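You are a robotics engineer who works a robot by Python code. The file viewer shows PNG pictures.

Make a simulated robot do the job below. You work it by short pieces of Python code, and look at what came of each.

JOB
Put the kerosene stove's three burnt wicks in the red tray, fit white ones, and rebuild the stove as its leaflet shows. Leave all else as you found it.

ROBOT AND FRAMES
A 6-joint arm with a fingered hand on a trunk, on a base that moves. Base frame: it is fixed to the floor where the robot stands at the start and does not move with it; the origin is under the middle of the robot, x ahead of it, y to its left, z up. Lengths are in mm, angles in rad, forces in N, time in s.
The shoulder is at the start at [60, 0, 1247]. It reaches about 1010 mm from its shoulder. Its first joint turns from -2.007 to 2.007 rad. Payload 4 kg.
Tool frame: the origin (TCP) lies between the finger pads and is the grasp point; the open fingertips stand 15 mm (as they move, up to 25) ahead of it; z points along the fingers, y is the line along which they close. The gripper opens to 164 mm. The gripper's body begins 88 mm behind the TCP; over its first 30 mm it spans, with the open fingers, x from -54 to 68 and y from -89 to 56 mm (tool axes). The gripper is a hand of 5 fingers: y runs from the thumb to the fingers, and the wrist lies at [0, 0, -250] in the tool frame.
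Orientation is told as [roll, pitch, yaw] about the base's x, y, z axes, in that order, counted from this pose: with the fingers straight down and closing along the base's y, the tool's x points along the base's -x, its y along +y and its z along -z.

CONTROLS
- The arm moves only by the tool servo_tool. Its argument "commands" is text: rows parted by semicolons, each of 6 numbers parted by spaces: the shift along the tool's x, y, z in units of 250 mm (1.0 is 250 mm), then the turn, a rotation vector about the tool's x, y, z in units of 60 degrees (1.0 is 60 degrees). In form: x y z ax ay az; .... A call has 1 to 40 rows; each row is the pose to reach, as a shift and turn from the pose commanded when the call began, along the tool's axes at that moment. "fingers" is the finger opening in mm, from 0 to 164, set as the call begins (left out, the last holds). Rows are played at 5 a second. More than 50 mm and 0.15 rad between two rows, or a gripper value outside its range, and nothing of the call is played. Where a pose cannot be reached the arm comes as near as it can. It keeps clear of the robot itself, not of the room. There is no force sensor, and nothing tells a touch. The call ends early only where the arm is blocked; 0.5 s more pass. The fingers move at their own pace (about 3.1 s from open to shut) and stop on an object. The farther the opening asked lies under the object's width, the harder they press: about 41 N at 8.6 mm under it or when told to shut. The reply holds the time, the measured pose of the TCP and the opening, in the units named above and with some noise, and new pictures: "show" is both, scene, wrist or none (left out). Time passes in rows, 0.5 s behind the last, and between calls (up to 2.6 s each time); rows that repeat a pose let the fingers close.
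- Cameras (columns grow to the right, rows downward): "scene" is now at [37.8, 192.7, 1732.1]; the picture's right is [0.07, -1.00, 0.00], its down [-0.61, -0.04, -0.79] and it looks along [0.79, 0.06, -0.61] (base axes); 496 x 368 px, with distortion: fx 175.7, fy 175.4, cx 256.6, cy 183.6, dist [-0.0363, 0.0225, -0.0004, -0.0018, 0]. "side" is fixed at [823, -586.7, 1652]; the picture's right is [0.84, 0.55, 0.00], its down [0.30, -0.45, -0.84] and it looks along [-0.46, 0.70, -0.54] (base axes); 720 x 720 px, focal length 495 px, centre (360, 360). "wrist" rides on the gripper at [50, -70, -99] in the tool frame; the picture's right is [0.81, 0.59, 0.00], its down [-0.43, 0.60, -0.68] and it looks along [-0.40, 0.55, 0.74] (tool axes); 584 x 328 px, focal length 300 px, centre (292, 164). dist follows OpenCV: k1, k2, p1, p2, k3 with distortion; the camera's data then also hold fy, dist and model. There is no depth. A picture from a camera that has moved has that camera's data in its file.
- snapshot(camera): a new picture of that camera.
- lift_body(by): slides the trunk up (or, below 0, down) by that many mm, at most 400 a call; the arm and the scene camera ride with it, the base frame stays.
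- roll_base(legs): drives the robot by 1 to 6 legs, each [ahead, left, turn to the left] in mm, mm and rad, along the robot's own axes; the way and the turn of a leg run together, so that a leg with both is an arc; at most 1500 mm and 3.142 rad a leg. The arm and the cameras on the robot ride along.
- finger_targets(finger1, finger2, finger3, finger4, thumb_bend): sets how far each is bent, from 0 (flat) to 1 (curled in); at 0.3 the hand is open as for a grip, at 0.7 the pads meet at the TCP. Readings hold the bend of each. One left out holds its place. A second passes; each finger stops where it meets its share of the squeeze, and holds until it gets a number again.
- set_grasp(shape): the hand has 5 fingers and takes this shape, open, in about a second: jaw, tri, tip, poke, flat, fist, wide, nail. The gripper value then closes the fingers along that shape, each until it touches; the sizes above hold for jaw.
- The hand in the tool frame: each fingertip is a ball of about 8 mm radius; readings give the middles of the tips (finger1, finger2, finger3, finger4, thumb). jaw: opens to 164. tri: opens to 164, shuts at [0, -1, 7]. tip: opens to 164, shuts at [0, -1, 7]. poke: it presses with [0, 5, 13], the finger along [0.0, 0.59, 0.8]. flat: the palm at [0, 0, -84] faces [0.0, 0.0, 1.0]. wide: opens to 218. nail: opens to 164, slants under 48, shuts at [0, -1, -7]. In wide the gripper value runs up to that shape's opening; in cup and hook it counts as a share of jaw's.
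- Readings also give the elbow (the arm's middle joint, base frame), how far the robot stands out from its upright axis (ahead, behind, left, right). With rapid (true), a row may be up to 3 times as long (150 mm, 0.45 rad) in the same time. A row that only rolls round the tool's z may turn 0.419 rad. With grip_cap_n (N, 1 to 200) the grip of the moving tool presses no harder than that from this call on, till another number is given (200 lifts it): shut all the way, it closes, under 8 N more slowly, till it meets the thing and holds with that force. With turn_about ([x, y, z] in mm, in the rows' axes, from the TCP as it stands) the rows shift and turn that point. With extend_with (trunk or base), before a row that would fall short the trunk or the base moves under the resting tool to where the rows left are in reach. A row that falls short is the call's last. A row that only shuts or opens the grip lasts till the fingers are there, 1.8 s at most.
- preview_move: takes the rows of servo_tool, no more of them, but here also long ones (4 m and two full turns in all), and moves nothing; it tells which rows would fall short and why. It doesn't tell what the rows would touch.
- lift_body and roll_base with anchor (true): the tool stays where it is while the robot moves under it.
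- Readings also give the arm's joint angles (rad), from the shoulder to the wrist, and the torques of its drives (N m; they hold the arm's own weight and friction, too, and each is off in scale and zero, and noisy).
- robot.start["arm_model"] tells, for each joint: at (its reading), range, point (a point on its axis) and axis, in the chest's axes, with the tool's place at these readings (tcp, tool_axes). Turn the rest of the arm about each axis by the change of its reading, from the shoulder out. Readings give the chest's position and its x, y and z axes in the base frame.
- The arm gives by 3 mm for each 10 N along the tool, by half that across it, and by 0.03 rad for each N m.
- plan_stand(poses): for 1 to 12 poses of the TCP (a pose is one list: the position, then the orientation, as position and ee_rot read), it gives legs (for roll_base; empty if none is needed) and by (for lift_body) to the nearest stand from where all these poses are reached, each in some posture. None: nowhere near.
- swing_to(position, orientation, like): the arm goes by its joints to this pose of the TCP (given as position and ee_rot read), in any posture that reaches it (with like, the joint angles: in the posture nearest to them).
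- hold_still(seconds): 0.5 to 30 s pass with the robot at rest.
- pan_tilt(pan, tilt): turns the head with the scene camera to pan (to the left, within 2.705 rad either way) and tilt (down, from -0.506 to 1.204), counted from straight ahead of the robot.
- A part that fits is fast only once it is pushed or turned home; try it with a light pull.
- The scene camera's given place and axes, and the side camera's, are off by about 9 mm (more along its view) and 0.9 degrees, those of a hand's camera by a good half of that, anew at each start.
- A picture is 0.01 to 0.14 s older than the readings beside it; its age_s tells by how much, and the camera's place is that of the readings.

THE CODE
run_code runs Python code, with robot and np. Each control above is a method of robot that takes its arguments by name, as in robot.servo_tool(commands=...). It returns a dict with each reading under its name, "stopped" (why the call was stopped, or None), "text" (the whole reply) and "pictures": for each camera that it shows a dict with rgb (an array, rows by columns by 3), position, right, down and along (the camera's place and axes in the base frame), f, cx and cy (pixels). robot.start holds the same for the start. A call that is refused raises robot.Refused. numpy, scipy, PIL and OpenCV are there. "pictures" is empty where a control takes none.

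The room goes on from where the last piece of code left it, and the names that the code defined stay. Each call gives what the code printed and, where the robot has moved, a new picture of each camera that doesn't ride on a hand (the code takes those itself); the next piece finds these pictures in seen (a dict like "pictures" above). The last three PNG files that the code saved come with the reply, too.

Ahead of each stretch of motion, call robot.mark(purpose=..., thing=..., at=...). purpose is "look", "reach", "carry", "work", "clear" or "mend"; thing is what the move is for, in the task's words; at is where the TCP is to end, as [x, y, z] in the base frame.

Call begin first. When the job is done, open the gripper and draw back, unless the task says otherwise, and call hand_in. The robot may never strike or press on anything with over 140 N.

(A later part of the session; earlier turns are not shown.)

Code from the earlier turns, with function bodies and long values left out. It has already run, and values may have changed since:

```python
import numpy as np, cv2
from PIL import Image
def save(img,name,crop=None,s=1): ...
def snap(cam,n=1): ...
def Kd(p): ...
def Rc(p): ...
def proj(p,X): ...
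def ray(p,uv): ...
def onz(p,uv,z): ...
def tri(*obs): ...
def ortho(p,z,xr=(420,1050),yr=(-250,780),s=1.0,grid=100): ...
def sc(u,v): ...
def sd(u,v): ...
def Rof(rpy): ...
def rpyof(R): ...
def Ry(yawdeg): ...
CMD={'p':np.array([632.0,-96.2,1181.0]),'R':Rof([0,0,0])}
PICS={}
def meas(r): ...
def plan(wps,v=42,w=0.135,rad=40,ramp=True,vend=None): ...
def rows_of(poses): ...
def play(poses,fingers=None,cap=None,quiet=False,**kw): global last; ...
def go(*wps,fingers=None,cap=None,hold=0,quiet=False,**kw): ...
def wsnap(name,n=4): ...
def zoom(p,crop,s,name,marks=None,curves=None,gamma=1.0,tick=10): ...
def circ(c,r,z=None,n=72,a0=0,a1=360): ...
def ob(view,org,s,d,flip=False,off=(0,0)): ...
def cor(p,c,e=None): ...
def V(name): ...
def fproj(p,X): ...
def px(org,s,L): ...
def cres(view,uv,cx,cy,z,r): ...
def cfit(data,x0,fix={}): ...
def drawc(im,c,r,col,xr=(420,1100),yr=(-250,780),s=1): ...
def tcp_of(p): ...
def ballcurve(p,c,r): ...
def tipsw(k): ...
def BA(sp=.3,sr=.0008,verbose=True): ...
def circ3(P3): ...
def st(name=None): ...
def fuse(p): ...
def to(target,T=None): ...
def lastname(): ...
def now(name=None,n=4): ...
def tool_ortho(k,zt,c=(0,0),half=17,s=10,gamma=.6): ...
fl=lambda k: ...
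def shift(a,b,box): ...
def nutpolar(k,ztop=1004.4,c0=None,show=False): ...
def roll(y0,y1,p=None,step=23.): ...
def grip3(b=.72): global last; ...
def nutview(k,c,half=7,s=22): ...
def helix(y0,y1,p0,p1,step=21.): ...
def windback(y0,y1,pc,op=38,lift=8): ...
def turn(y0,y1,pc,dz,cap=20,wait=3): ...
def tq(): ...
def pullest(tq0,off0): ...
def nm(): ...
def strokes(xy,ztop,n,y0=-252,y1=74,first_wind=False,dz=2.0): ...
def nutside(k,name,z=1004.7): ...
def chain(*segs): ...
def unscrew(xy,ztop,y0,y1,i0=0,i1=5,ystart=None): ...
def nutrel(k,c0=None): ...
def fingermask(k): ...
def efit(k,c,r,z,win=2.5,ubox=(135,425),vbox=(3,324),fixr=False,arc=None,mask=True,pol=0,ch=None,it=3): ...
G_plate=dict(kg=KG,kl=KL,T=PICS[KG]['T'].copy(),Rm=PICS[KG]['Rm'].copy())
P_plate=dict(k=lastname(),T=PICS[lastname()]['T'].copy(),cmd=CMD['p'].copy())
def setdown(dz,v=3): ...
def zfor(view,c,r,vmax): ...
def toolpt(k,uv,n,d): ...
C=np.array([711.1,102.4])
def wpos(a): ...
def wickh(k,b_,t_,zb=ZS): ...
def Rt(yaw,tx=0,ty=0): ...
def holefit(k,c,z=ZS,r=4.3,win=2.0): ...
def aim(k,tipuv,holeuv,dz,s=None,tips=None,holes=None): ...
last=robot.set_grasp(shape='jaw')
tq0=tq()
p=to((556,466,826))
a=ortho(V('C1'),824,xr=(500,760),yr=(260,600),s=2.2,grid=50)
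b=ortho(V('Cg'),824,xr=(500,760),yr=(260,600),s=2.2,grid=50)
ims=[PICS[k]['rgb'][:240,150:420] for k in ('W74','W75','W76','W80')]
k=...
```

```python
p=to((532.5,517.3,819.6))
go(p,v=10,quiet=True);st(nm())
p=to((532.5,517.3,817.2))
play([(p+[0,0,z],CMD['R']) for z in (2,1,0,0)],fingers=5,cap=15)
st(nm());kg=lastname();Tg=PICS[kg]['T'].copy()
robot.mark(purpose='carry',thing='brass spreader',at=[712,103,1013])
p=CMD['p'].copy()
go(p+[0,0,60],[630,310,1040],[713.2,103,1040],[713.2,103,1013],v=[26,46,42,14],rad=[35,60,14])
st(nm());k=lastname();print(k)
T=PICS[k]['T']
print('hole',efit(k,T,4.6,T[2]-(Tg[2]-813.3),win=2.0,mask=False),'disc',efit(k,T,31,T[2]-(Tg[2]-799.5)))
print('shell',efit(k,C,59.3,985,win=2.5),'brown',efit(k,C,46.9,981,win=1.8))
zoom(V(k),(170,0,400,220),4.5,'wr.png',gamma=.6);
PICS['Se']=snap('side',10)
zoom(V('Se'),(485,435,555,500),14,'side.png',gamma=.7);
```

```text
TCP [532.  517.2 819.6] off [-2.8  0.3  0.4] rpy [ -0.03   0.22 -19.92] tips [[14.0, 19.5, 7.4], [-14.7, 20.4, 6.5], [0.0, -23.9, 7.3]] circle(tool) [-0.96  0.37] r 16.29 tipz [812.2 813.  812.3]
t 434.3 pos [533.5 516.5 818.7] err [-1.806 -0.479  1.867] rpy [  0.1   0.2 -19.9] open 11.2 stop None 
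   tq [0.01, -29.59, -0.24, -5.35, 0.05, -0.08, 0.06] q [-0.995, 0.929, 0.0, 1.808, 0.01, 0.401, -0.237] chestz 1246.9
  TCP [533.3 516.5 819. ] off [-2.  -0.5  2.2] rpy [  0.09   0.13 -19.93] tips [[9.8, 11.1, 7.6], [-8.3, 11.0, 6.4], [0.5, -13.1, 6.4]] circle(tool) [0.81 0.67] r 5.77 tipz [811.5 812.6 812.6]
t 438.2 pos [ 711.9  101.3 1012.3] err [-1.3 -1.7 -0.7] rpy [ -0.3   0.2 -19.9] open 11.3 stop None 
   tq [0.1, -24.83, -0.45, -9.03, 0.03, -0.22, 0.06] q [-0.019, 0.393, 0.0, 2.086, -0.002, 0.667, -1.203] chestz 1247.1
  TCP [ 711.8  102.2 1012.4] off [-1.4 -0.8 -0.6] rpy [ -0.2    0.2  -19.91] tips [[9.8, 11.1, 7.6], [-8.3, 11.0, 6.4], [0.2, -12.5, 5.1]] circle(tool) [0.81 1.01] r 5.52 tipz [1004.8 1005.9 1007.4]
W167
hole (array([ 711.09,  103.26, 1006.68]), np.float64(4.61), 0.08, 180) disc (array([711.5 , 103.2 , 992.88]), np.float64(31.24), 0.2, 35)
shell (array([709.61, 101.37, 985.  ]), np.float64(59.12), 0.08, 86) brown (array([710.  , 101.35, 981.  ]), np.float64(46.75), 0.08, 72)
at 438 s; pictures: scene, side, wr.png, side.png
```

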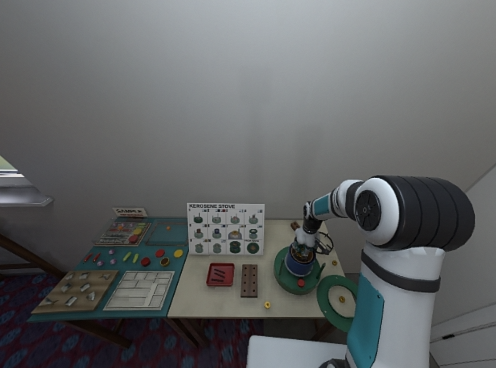

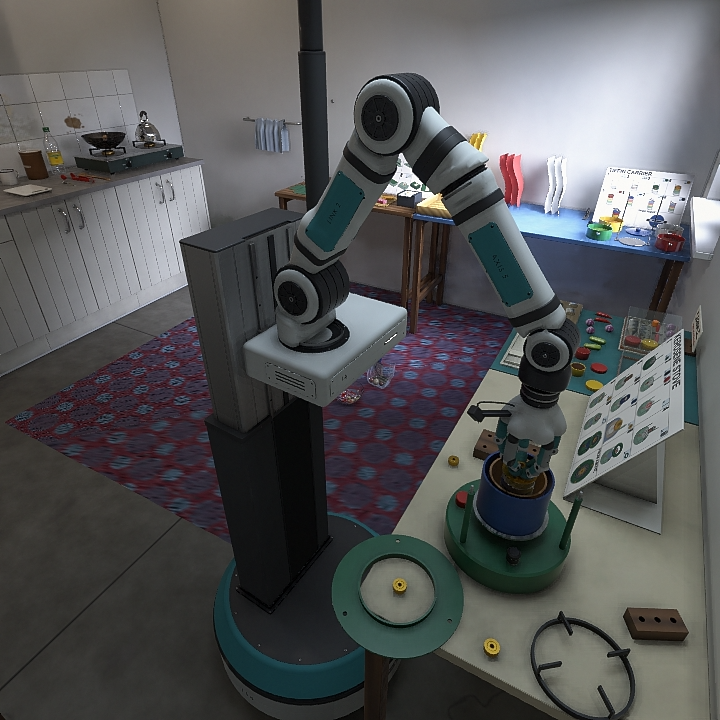

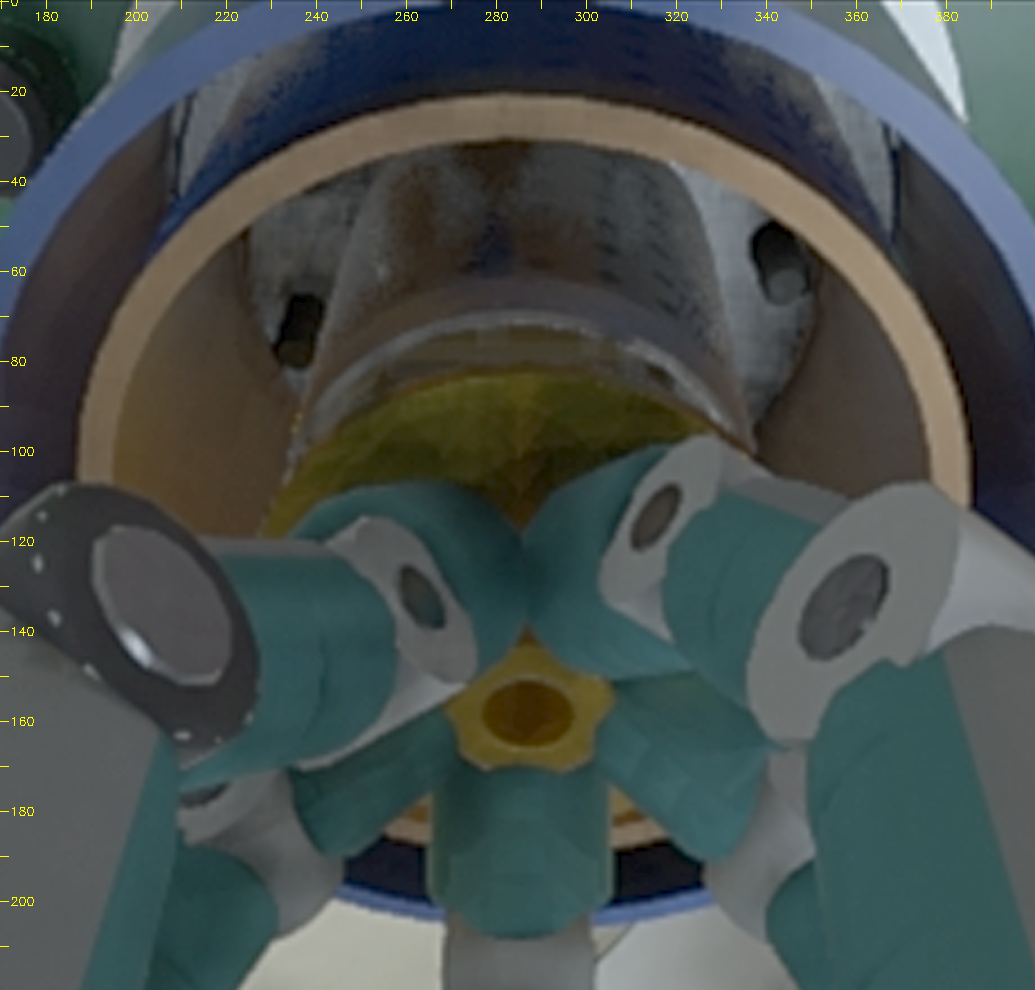

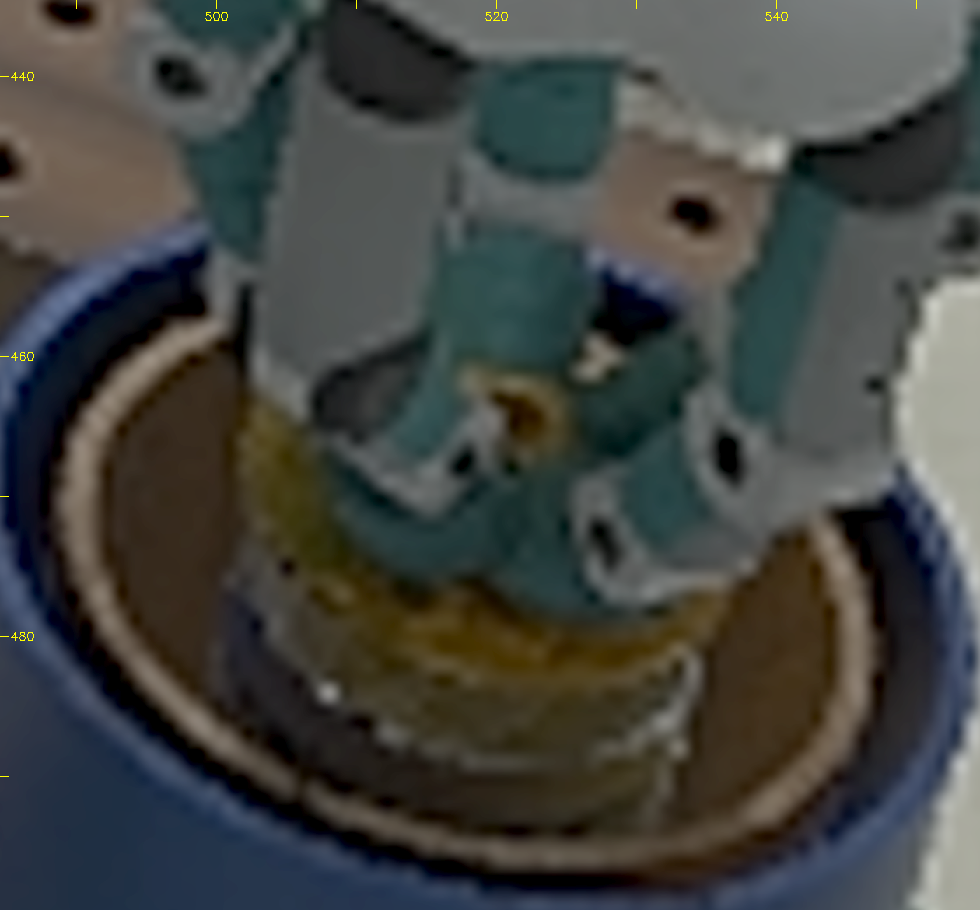

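```python
robot.mark(purpose='carry',thing='brass spreader onto the pin',at=[712,101,997.5])
tq0=tq();p=CMD['p']+[0.3,-0.9,0]
play([(p+[0,0,z],CMD['R']) for z in (-1,-3,-5.5,-8)])
st(nm());k=lastname();print(k,tq()-tq0)
T=PICS[k]['T']
print('hole',efit(k,T,4.6,T[2]-(Tg[2]-813.3),win=2.0,mask=False),'disc',efit(k,T,31,T[2]-(Tg[2]-799.5)))
print('shell',efit(k,C,59.3,985,win=2.5),'brown',efit(k,C,46.9,981,win=1.8))
zoom(V(k),(170,0,400,220),4.5,'wr.png',gamma=.6);
```

```text
t 439.3 pos [ 712.1  101.8 1003.9] err [-1.4 -0.3 -1.1] rpy [ -0.3   0.2 -19.9] open 11.3 stop None 
   tq [0.22, -24.58, -0.69, -9.22, 0.09, -0.17, 0.02] q [-0.016, 0.41, 0.0, 2.086, -0.002, 0.649, -1.206] chestz 1247.1
  TCP [ 712.3  101.4 1005. ] off [-1.2 -0.7  0. ] rpy [ -0.22   0.19 -19.88] tips [[9.8, 11.1, 7.6], [-8.3, 11.0, 6.4], [0.2, -12.5, 5.1]] circle(tool) [0.81 1.01] r 5.52 tipz [ 997.4  998.6 1000. ]
W168 [ 0.12  0.25 -0.24 -0.19  0.06  0.05 -0.04]
hole (array([711.62, 102.4 , 999.31]), np.float64(4.6), 0.09, 180) disc (array([711.52, 102.16, 985.51]), np.float64(30.76), 0.19, 44)
shell (array([710.05, 102.06, 985.  ]), np.float64(59.26), 0.09, 102) brown (array([710.5 , 102.06, 981.  ]), np.float64(46.91), 0.09, 73)
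at 439 s; pictures: scene, side, wr.png
```

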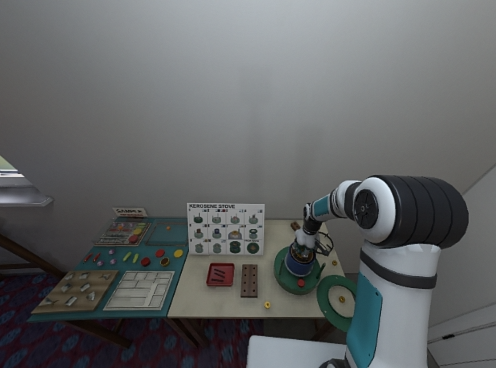

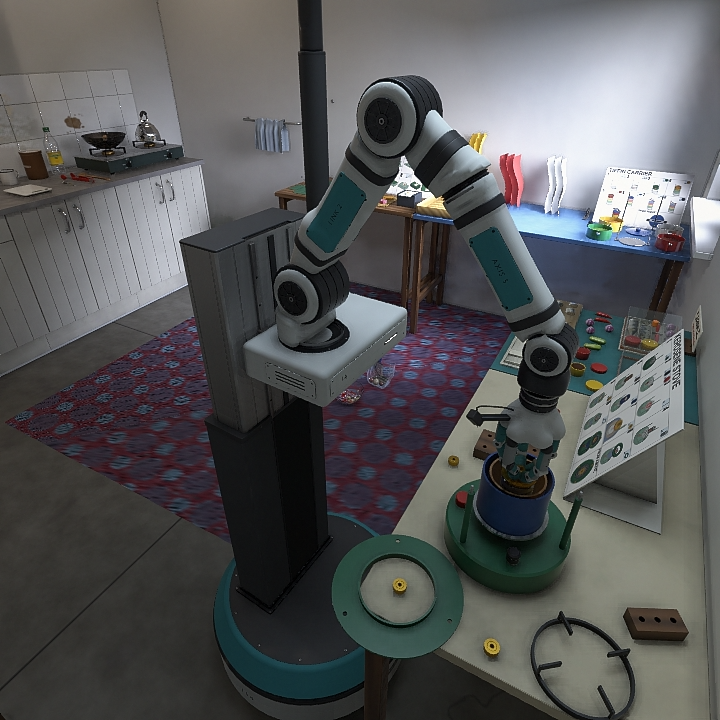

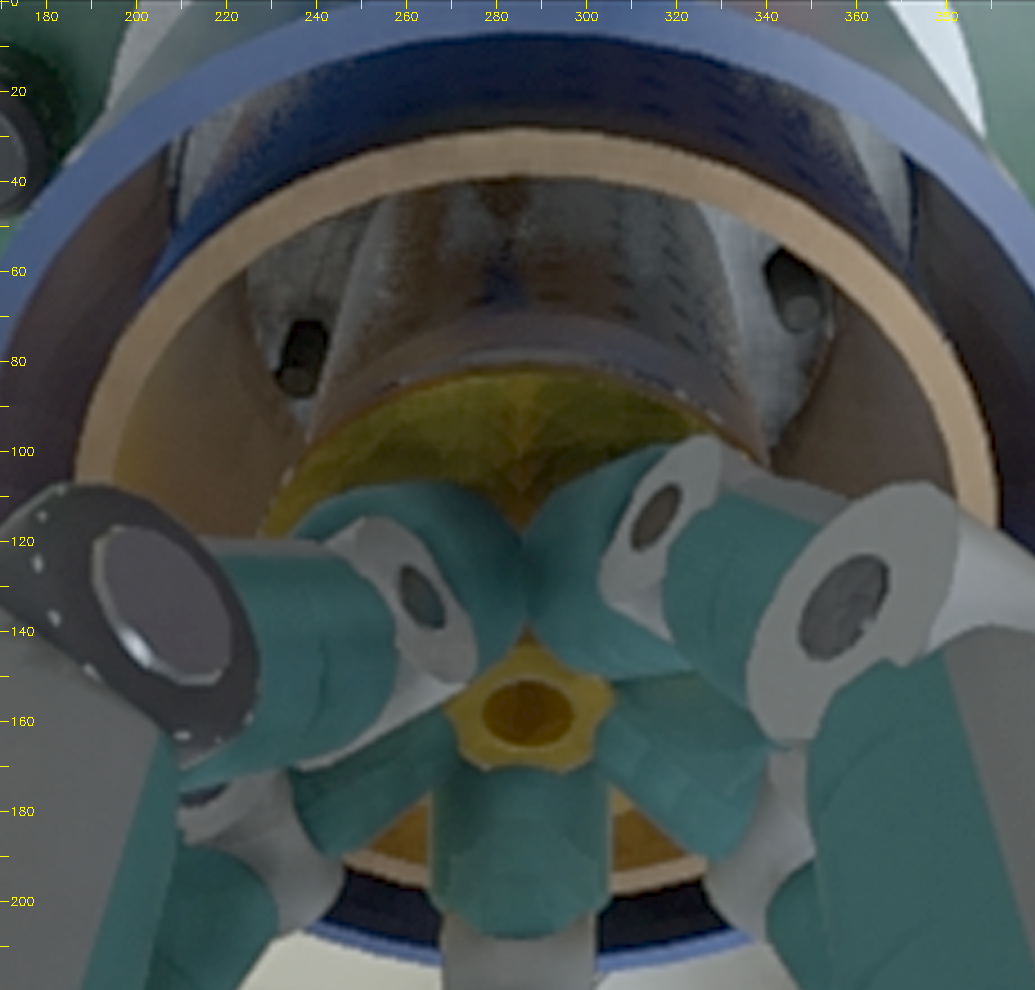

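```python
tq0=tq();p=CMD['p']+[0.2,0.3,0]
play([(p+[0,0,z],CMD['R']) for z in (-3,-6.5,-9)])
st(nm());k=lastname();print(k,tq()-tq0)
T=PICS[k]['T']
print('hole',efit(k,T,4.6,T[2]-(Tg[2]-813.3),win=2.0,mask=False))
a=zoom(V(k),(220,60,350,190),5.5,None,gamma=.6);b=zoom(V('W75'),(220,60,350,190),5.5,None,gamma=.6)
Image.fromarray(np.hstack([a,b])).save('o.png')
print(P_plate,G_plate['T'])
for k in ('W66','W67','W68','W69','W70','W71'): print(k,PICS[k]['T'].round(1),np.degrees(rpyof(PICS[k]['Rm'])).round(2))
ims=[PICS[k]['rgb'] for k in ('W67','W68','W70','W71')]
Image.fromarray(np.vstack([np.hstack(ims[:2]),np.hstack(ims[2:])])).resize((1460,820),Image.BICUBIC).save('o2.png')
```

```text
t 440.4 pos [713.3 101.9 997.3] err [-0.4 -0.5  1.3] rpy [ -0.2   0.1 -19.9] open 11.3 stop None 
   tq [0.24, -20.82, -0.6, -8.22, 0.12, -0.24, 0.04] q [-0.017, 0.428, 0.0, 2.08, 0.0, 0.635, -1.206] chestz 1247.2
  TCP [713.9 102.4 998.2] off [0.2 0.  2.2] rpy [ -0.12   0.08 -19.88] tips [[9.8, 11.1, 7.6], [-8.3, 11.0, 6.4], [0.2, -13.0, 5.9]] circle(tool) [0.81 0.72] r 5.73 tipz [990.6 991.8 992.3]
W169 [ 0.02  3.76  0.09  1.    0.03 -0.07  0.02]
hole (array([713.18, 103.34, 992.45]), np.float64(4.65), 0.07, 177)
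{'k': 'W70', 'T': array([ 586.971, -106.132,  820.251]), 'cmd': array([ 589.5, -104.5,  818.8])} [ 710.925  102.565 1009.544]
W66 [ 711.1  104.5 1009.6] [ -0.09   0.33 -20.01]
W67 [ 710.9  102.6 1009.5] [ -0.07   0.05 -19.89]
W68 [ 710.7  103.2 1023.9] [ -0.06   0.25 -20.  ]
W69 [ 587.6 -105.8  824.9] [  0.04   0.31 -20.02]
W70 [ 587.  -106.1  820.3] [ -0.1   -0.02 -19.94]
W71 [ 586.4 -105.   857.9] [ -0.04   0.36 -20.01]
at 440 s; pictures: scene, side, o.png, o2.png
```

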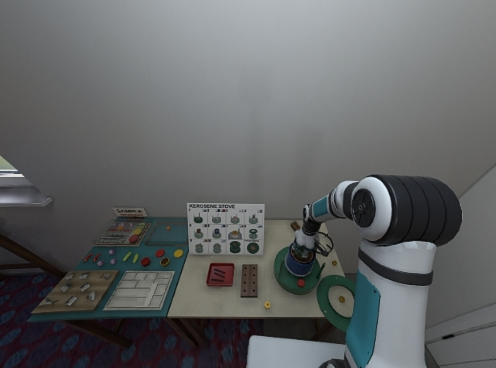

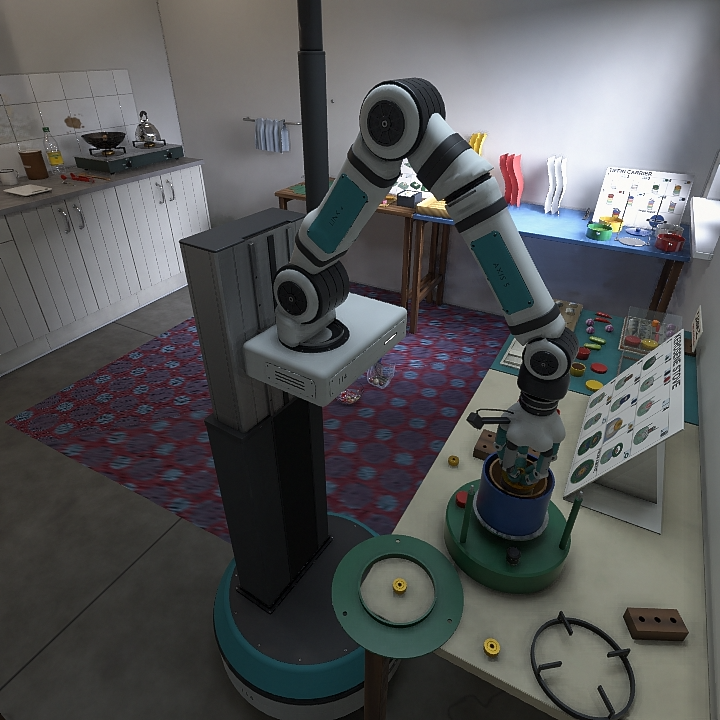

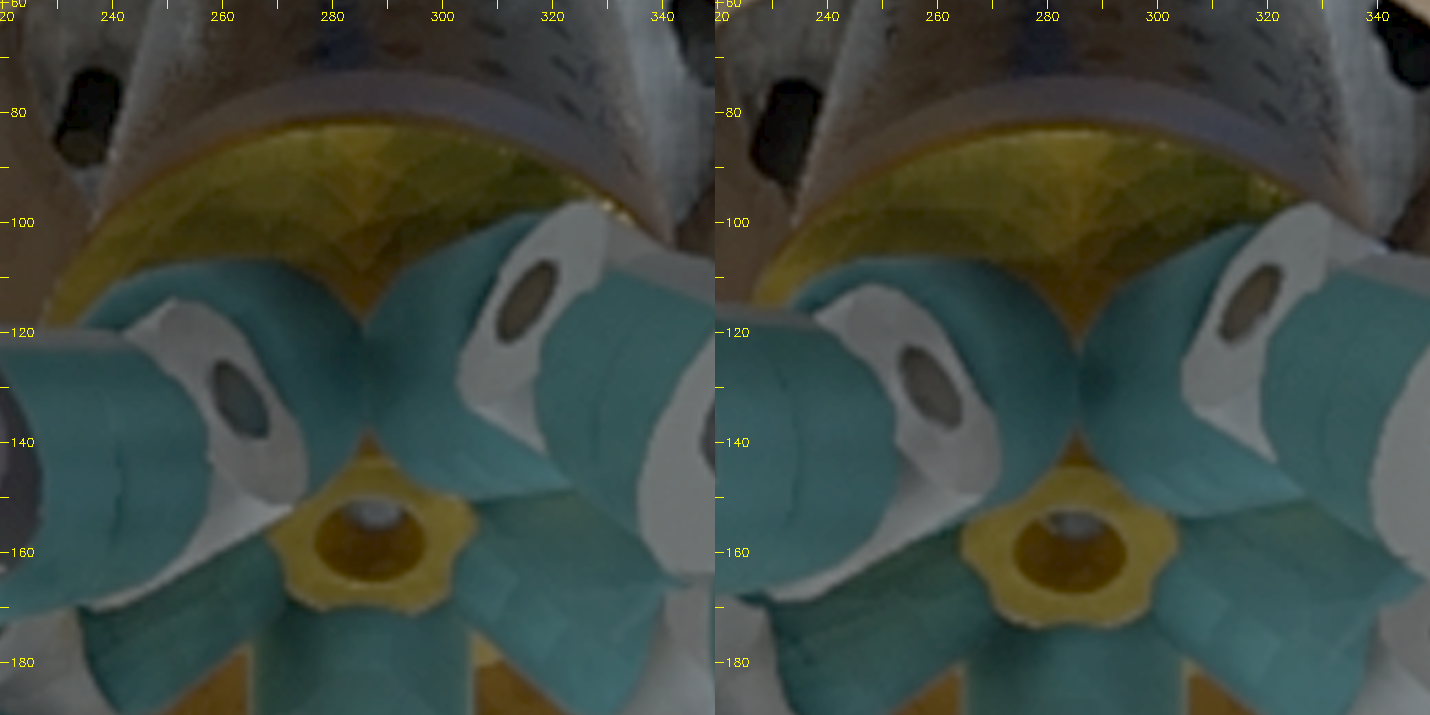

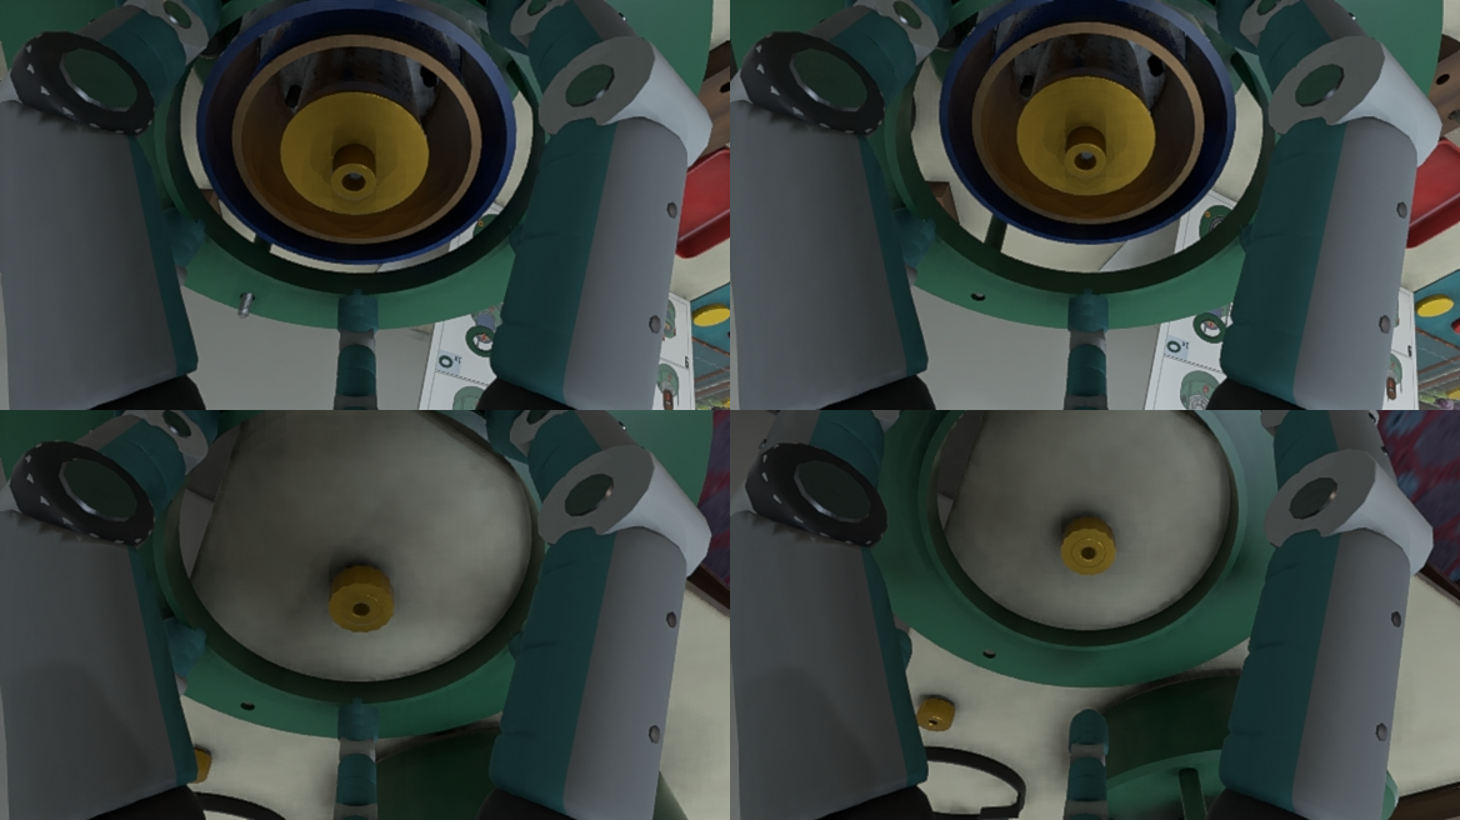

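```python
print(efit('W71',(587,-106),68,810.3),efit('W70',(587,-106),68,810.3),efit('W67',(711,102.6),68,999.5),efit('W68',(711,102.6),68,1013.9))
robot.mark(purpose='clear',thing='brass spreader',at=[713,102,1045])
p=CMD['p'].copy()
play([(p+[0,0,z],CMD['R']) for z in (3,6,20,38,49)],fingers=164,quiet=True)
now(nm());k1=lastname();print(k1,last['opening'],'shell',efit(k1,C,59.2,985,win=2.5),'brown',efit(k1,C,46.8,981,win=1.5),'spreader',efit(k1,(712.3,103),31,978.3),efit(k1,(712.3,103),4.6,992.2,win=1.8))
save(PICS[k1]['rgb'],'wr0.png',s=2)
```

```text
(array([ 585.69, -107.55,  810.3 ]), np.float64(67.68), 0.1, 112) (array([ 586.42, -107.01,  810.3 ]), np.float64(68.06), 0.09, 67) (array([710.84, 102.53, 999.5 ]), np.float64(68.16), 0.12, 79) (array([ 710.1,  103.2, 1013.9]), np.float64(68.14), 0.12, 74)
W170 68.5 shell (array([709.87, 101.86, 985.  ]), np.float64(59.19), 0.09, 146) brown (array([710.25, 101.86, 981.  ]), np.float64(46.78), 0.1, 162) spreader (array([711.93, 103.15, 978.3 ]), np.float64(31.19), 0.08, 180) (array([711.92, 103.1 , 992.2 ]), np.float64(4.56), 0.09, 169)
at 443 s; pictures: scene, side, wr0.png
```

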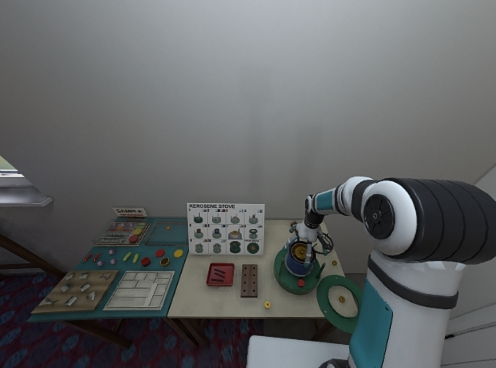

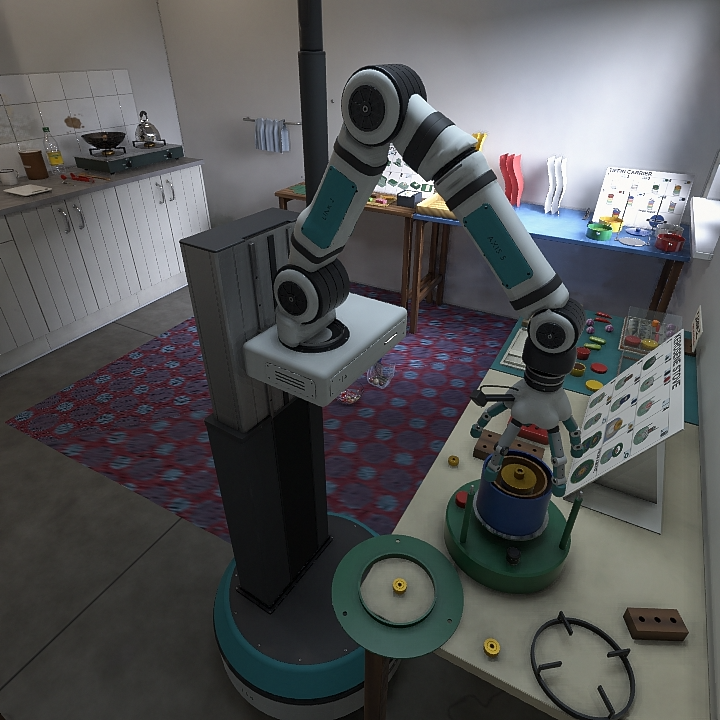

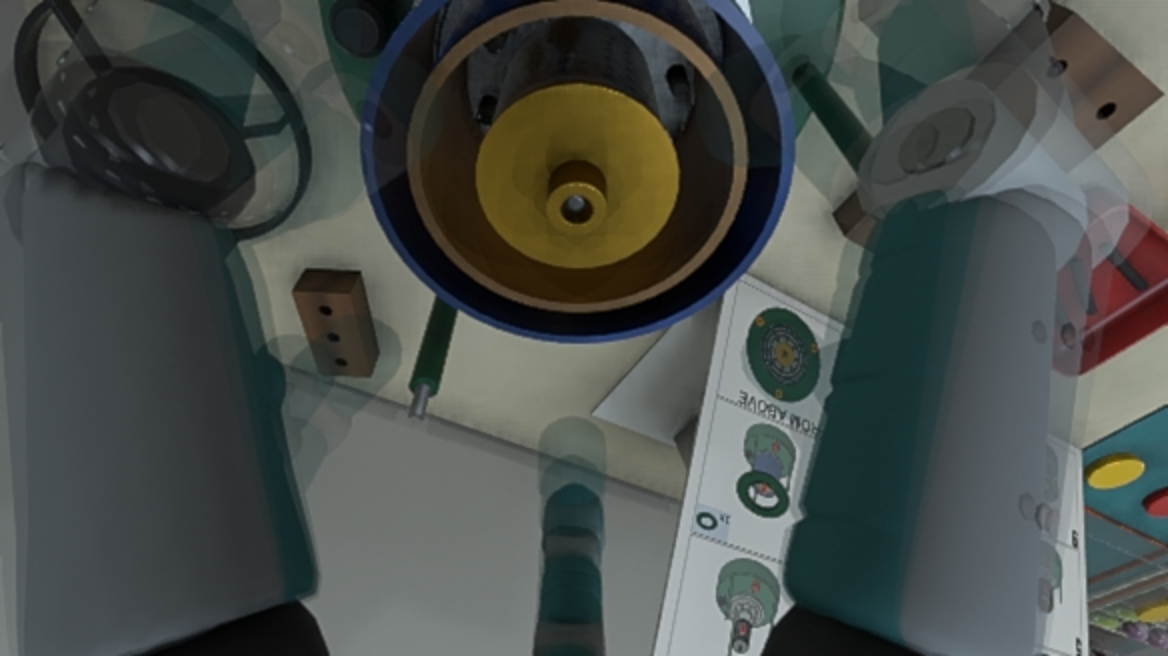

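```python
robot.mark(purpose='reach',thing='top plate',at=[586,-107,821])
c=np.array([586.0,-107.3])+[2.0,1.0]
go([*c,1046],[*c,870],[*c,823],v=[44,42,20],rad=[45,0],fingers=164)
st(nm());k=lastname();print(k,efit(k,(586,-107),68,810.3))
save(PICS[k]['rgb'],'wr.png',s=2)
```

```text
t 447.1 pos [ 587.3 -109.1  822.2] err [-0.7 -2.8 -0.8] rpy [ -0.2   0.2 -19.9] open 163.7 stop None 
   tq [0.05, -26.05, -0.44, -2.82, 0.01, -0.21, 0.02] q [0.553, 0.796, 0.0, 2.183, -0.014, 0.162, -1.763] chestz 1246.1
  TCP [ 587.2 -108.6  822.5] off [-0.8 -2.3 -0.5] rpy [ -0.04   0.21 -19.92] tips [[52.8, 72.7, 7.2], [-53.6, 73.0, 6.9], [-0.2, -90.4, 6.1]] circle(tool) [-0.61 -0.11] r 82.29 tipz [815.5 815.4 816.5]
W171 (array([ 586.39, -107.46,  810.3 ]), np.float64(67.87), 0.12, 107)
at 447 s; pictures: scene, side, wr.png
```

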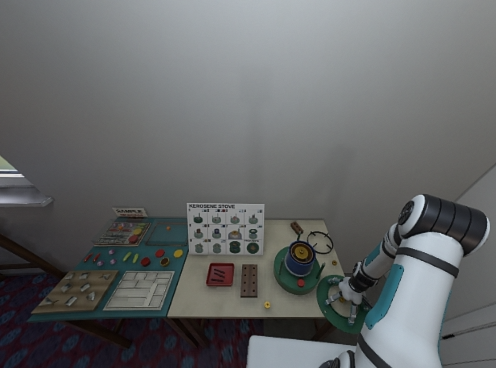

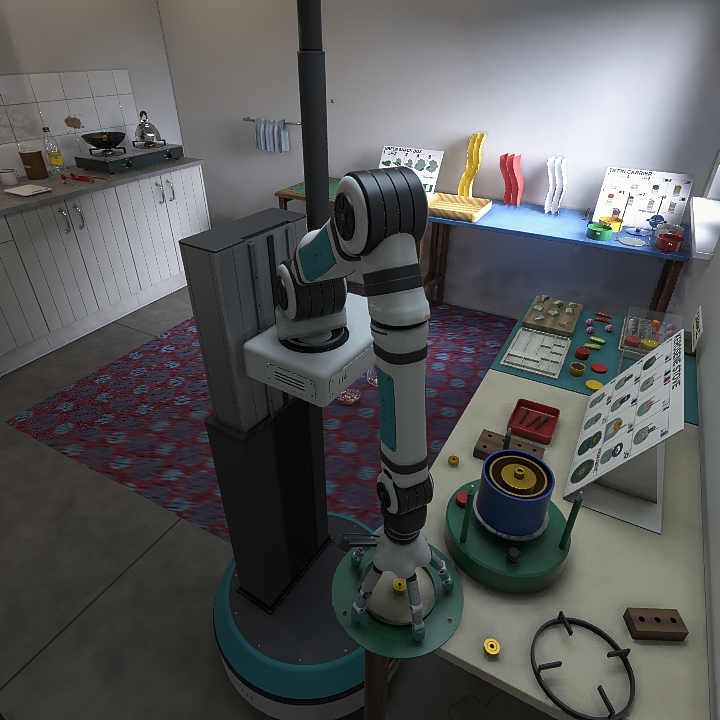

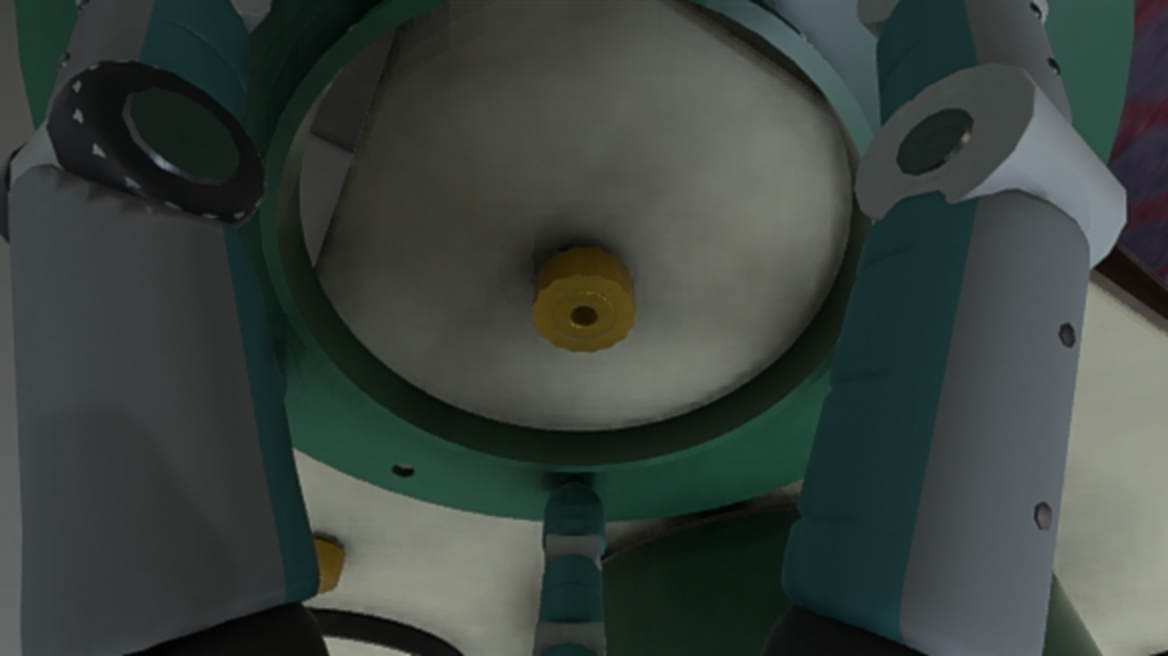

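```python
p=to((586.6,-107.6,820.2))
play([(p,CMD['R'].copy())]*4,fingers=124,cap=25)
st(nm());kg=lastname();Tg=PICS[kg]['T'].copy()
robot.mark(purpose='carry',thing='top plate',at=[711,103,1028])
go(CMD['p']+[-1,-2,40],v=14,quiet=True)
st(nm());k=lastname();print(k)
def platefit(k,h=10.0):
    T=PICS[k]['T'];Rm=PICS[k]['Rm']
    a=efit(k,T,68,T[2]-h);b=efit(k,T,68,T[2]-h-13,win=2.5);c=efit(k,T,120,T[2]-h-10,win=4)
    hp=efit(k,a[0][:2]+105*np.array([np.cos(np.radians(-1.2)),np.sin(np.radians(-1.2))]),4,T[2]-h-10,win=2.5,mask=False)
    d=hp[0]-a[0];print(k,'collar',a,'rel',(a[0]-T).round(2),'\n    lower',b,'rim',c,'\n    hole',hp,'r %.2f ang %.2f'%(np.hypot(*d[:2]),np.degrees(np.arctan2(d[1],d[0]))))
    return a,hp
for kk in ('W68','W69',kg,k): platefit(kk)
a=PICS[k]['rgb'];b=PICS['W68']['rgb']
Image.fromarray(np.vstack([a,b])).resize((1168,1312),Image.BICUBIC).save('o.png')
```

```text
t 448.4 pos [ 587.  -106.6  820.5] err [-0.449 -1.306 -0.185] rpy [ -0.3   0.2 -19.8] open 139.6 stop None 
   tq [0.19, -26.16, -0.55, -2.06, -0.01, -0.17, 0.08] q [0.548, 0.799, 0.0, 2.185, -0.031, 0.157, -1.74] chestz 1246.1
  TCP [ 586.6 -106.8  820.6] off [-0.8 -1.5 -0.1] rpy [ -0.28   0.2  -19.82] tips [[44.0, 60.9, 7.9], [-43.6, 59.8, 7.9], [-0.6, -76.4, 8.1]] circle(tool) [ 0.97 -1.02] r 67.4 tipz [812.6 812.3 812.9]
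  TCP [ 585.4 -108.3  861. ] off [-1.1 -1.   0.3] rpy [ -0.11   0.17 -19.94] tips [[43.8, 61.2, 7.6], [-43.6, 59.8, 7.9], [-0.6, -76.4, 8.1]] circle(tool) [ 1.08 -0.98] r 67.44 tipz [853.4 852.9 853.1]
W173
W68 collar (array([ 710.06,  103.17, 1013.95]), np.float64(68.12), 0.13, 74) rel [ -0.64  -0.01 -10.  ] 
    lower (array([ 709.72,  102.95, 1000.95]), np.float64(67.81), 0.15, 95) rim (array([ 709.91,  103.99, 1003.95]), np.float64(119.95), 0.15, 34) 
    hole (array([ 815.11,  100.38, 1003.95]), np.float64(3.83), 0.11, 131) r 105.09 ang -1.52
W69 collar (array([ 586.49, -106.26,  814.85]), np.float64(68.15), 0.13, 64) rel [ -1.1   -0.43 -10.  ] 
    lower (array([ 585.97, -106.68,  801.85]), np.float64(67.63), 0.18, 99) rim (array([ 584.53, -105.73,  804.85]), np.float64(121.53), 0.16, 28) 
    hole (array([ 691.52, -108.91,  804.85]), np.float64(3.76), 0.09, 180) r 105.06 ang -1.45
W172 collar (array([ 585.22, -108.18,  810.6 ]), np.float64(67.27), 0.13, 66) rel [ -1.43  -1.38 -10.  ] 
    lower (array([ 584.92, -108.4 ,  797.6 ]), np.float64(66.95), 0.11, 125) rim (array([ 584.76, -107.66,  800.6 ]), np.float64(119.29), 0.14, 29) 
    hole (array([ 689.4, -110.5,  800.6]), np.float64(3.78), 0.12, 151) r 104.21 ang -1.28
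W173 collar (array([ 583.82, -109.71,  851.02]), np.float64(67.33), 0.11, 57) rel [ -1.58  -1.46 -10.  ] 
    lower (array([ 583.75, -109.74,  838.02]), np.float64(66.8), 0.14, 120) rim (array([ 584.15, -108.25,  841.02]), np.float64(118.86), 0.18, 31) 
    hole (array([ 688.25, -112.03,  841.02]), np.float64(3.83), 0.11, 163) r 104.46 ang -1.27
at 450 s; pictures: scene, side, o.png
```

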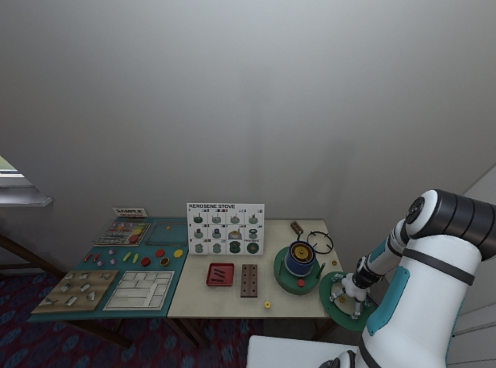

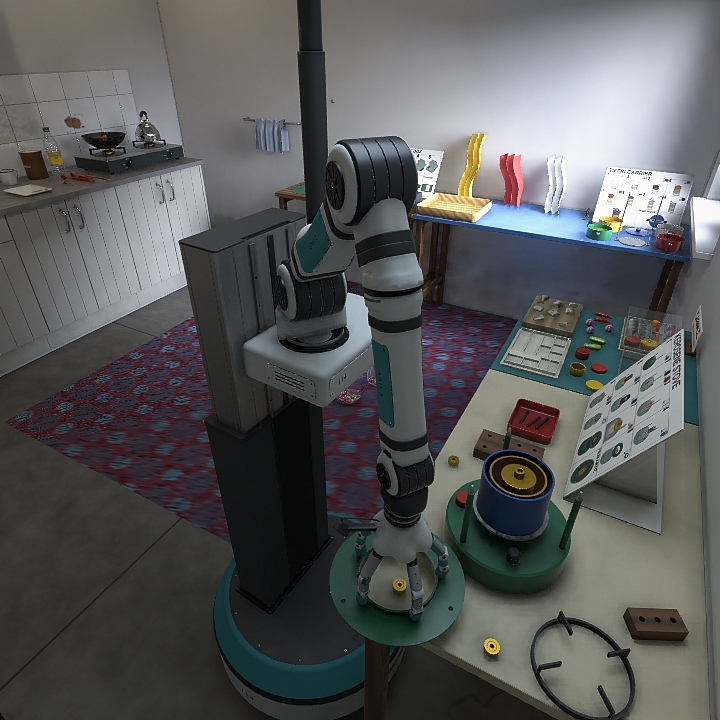

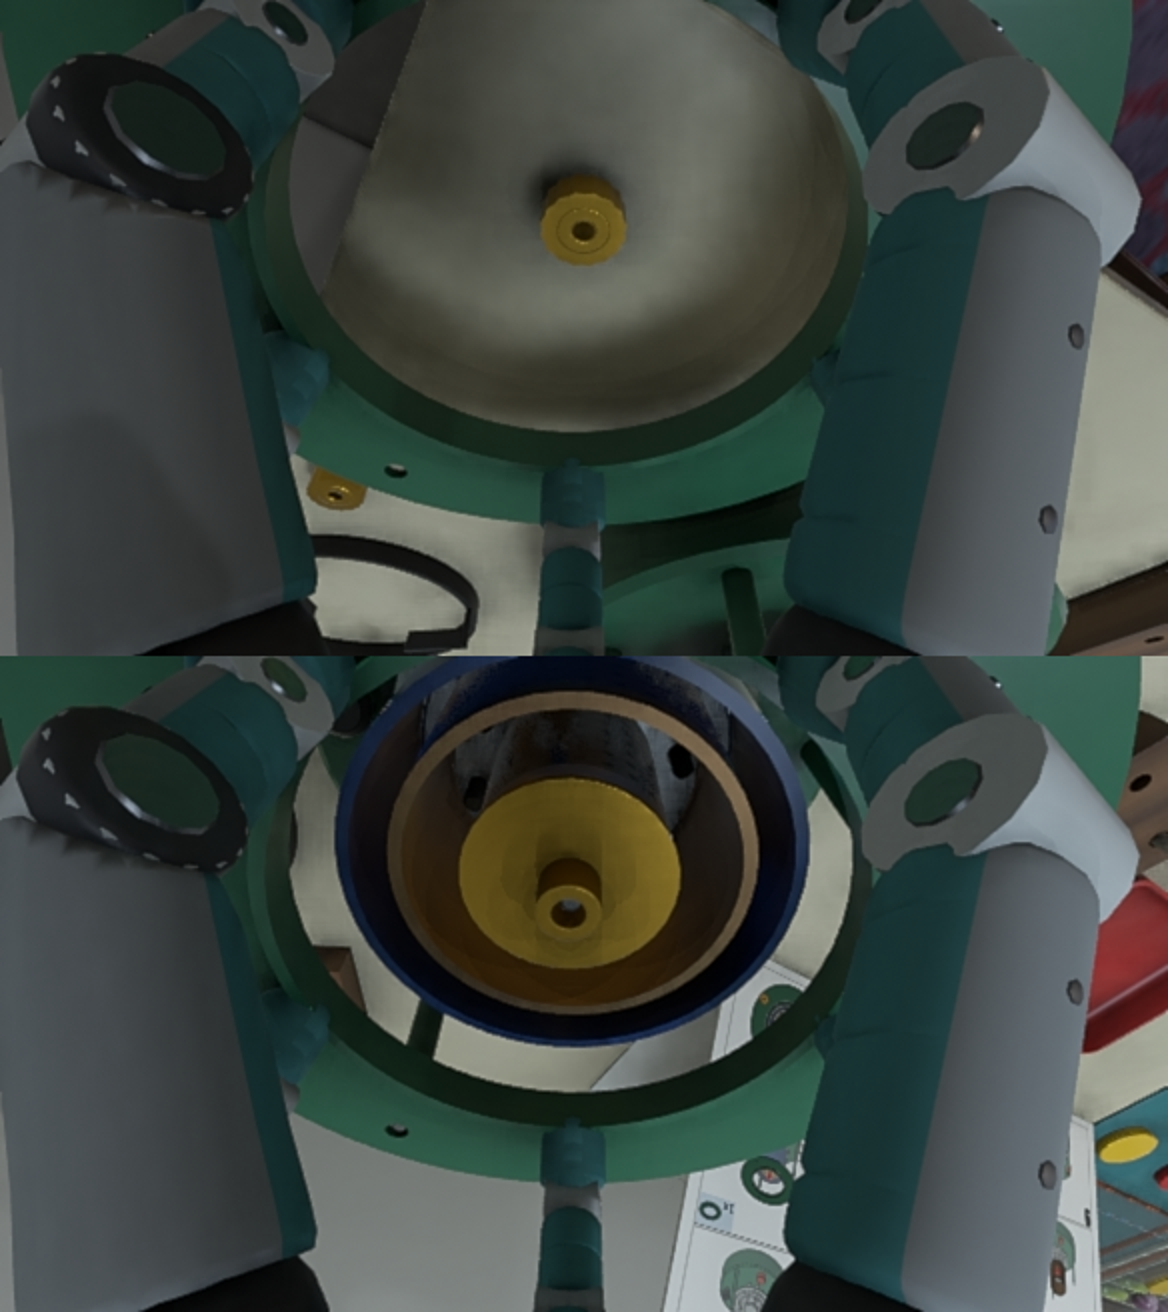

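```python
c=np.array([711.2,102.6])+[0.7,0.9]+[1.3,0.3]
go([585,-110,1050],[*c,1050],[*c,1029],v=[40,42,12],rad=[22,12])
st(nm());k=lastname();print(k)
a,hp=platefit(k,11.3)
print('shell',efit(k,C,59.2,985,win=2.5),'brown',efit(k,C,46.8,981,win=1.5),'spreader',efit(k,(712.3,103),31,978.3))
save(PICS[k]['rgb'],'wr.png',s=2)
PICS['Se']=snap('side',12)
zoom(V('Se'),(440,410,600,545),7.5,'side.png',gamma=.7);
```

```text
t 453.5 pos [ 711.9  104.1 1028.4] err [-1.3  0.3 -0.6] rpy [ -0.3   0.2 -19.9] open 138.6 stop None 
   tq [0.2, -24.96, -0.51, -10.55, 0.15, -0.16, 0.03] q [-0.023, 0.358, 0.0, 2.086, -0.002, 0.7, -1.201] chestz 1247.1
  TCP [ 711.3  103.8 1028.5] off [-1.9  0.  -0.5] rpy [ -0.22   0.19 -19.89] tips [[43.8, 61.2, 7.6], [-43.6, 59.8, 7.9], [-0.6, -76.4, 8.1]] circle(tool) [ 1.08 -0.98] r 67.44 tipz [1020.9 1020.3 1020.7]
W174
W174 collar (array([ 711.29,  102.75, 1017.24]), np.float64(67.31), 0.16, 65) rel [  0.01  -1.09 -11.3 ] 
    lower (array([ 710.51,  102.38, 1004.24]), np.float64(67.47), 0.14, 94) rim (array([ 712.32,  103.27, 1007.24]), np.float64(119.03), 0.15, 33) 
    hole (array([ 816.26,  100.41, 1007.24]), np.float64(3.84), 0.14, 144) r 105.00 ang -1.28
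shell (array([710.48, 102.  , 985.  ]), np.float64(59.52), 0.1, 153) brown (array([710.85, 101.93, 981.  ]), np.float64(47.05), 0.09, 125) spreader (array([712.56, 103.26, 978.3 ]), np.float64(31.35), 0.08, 172)
at 454 s; pictures: scene, side, wr.png, side.png
```

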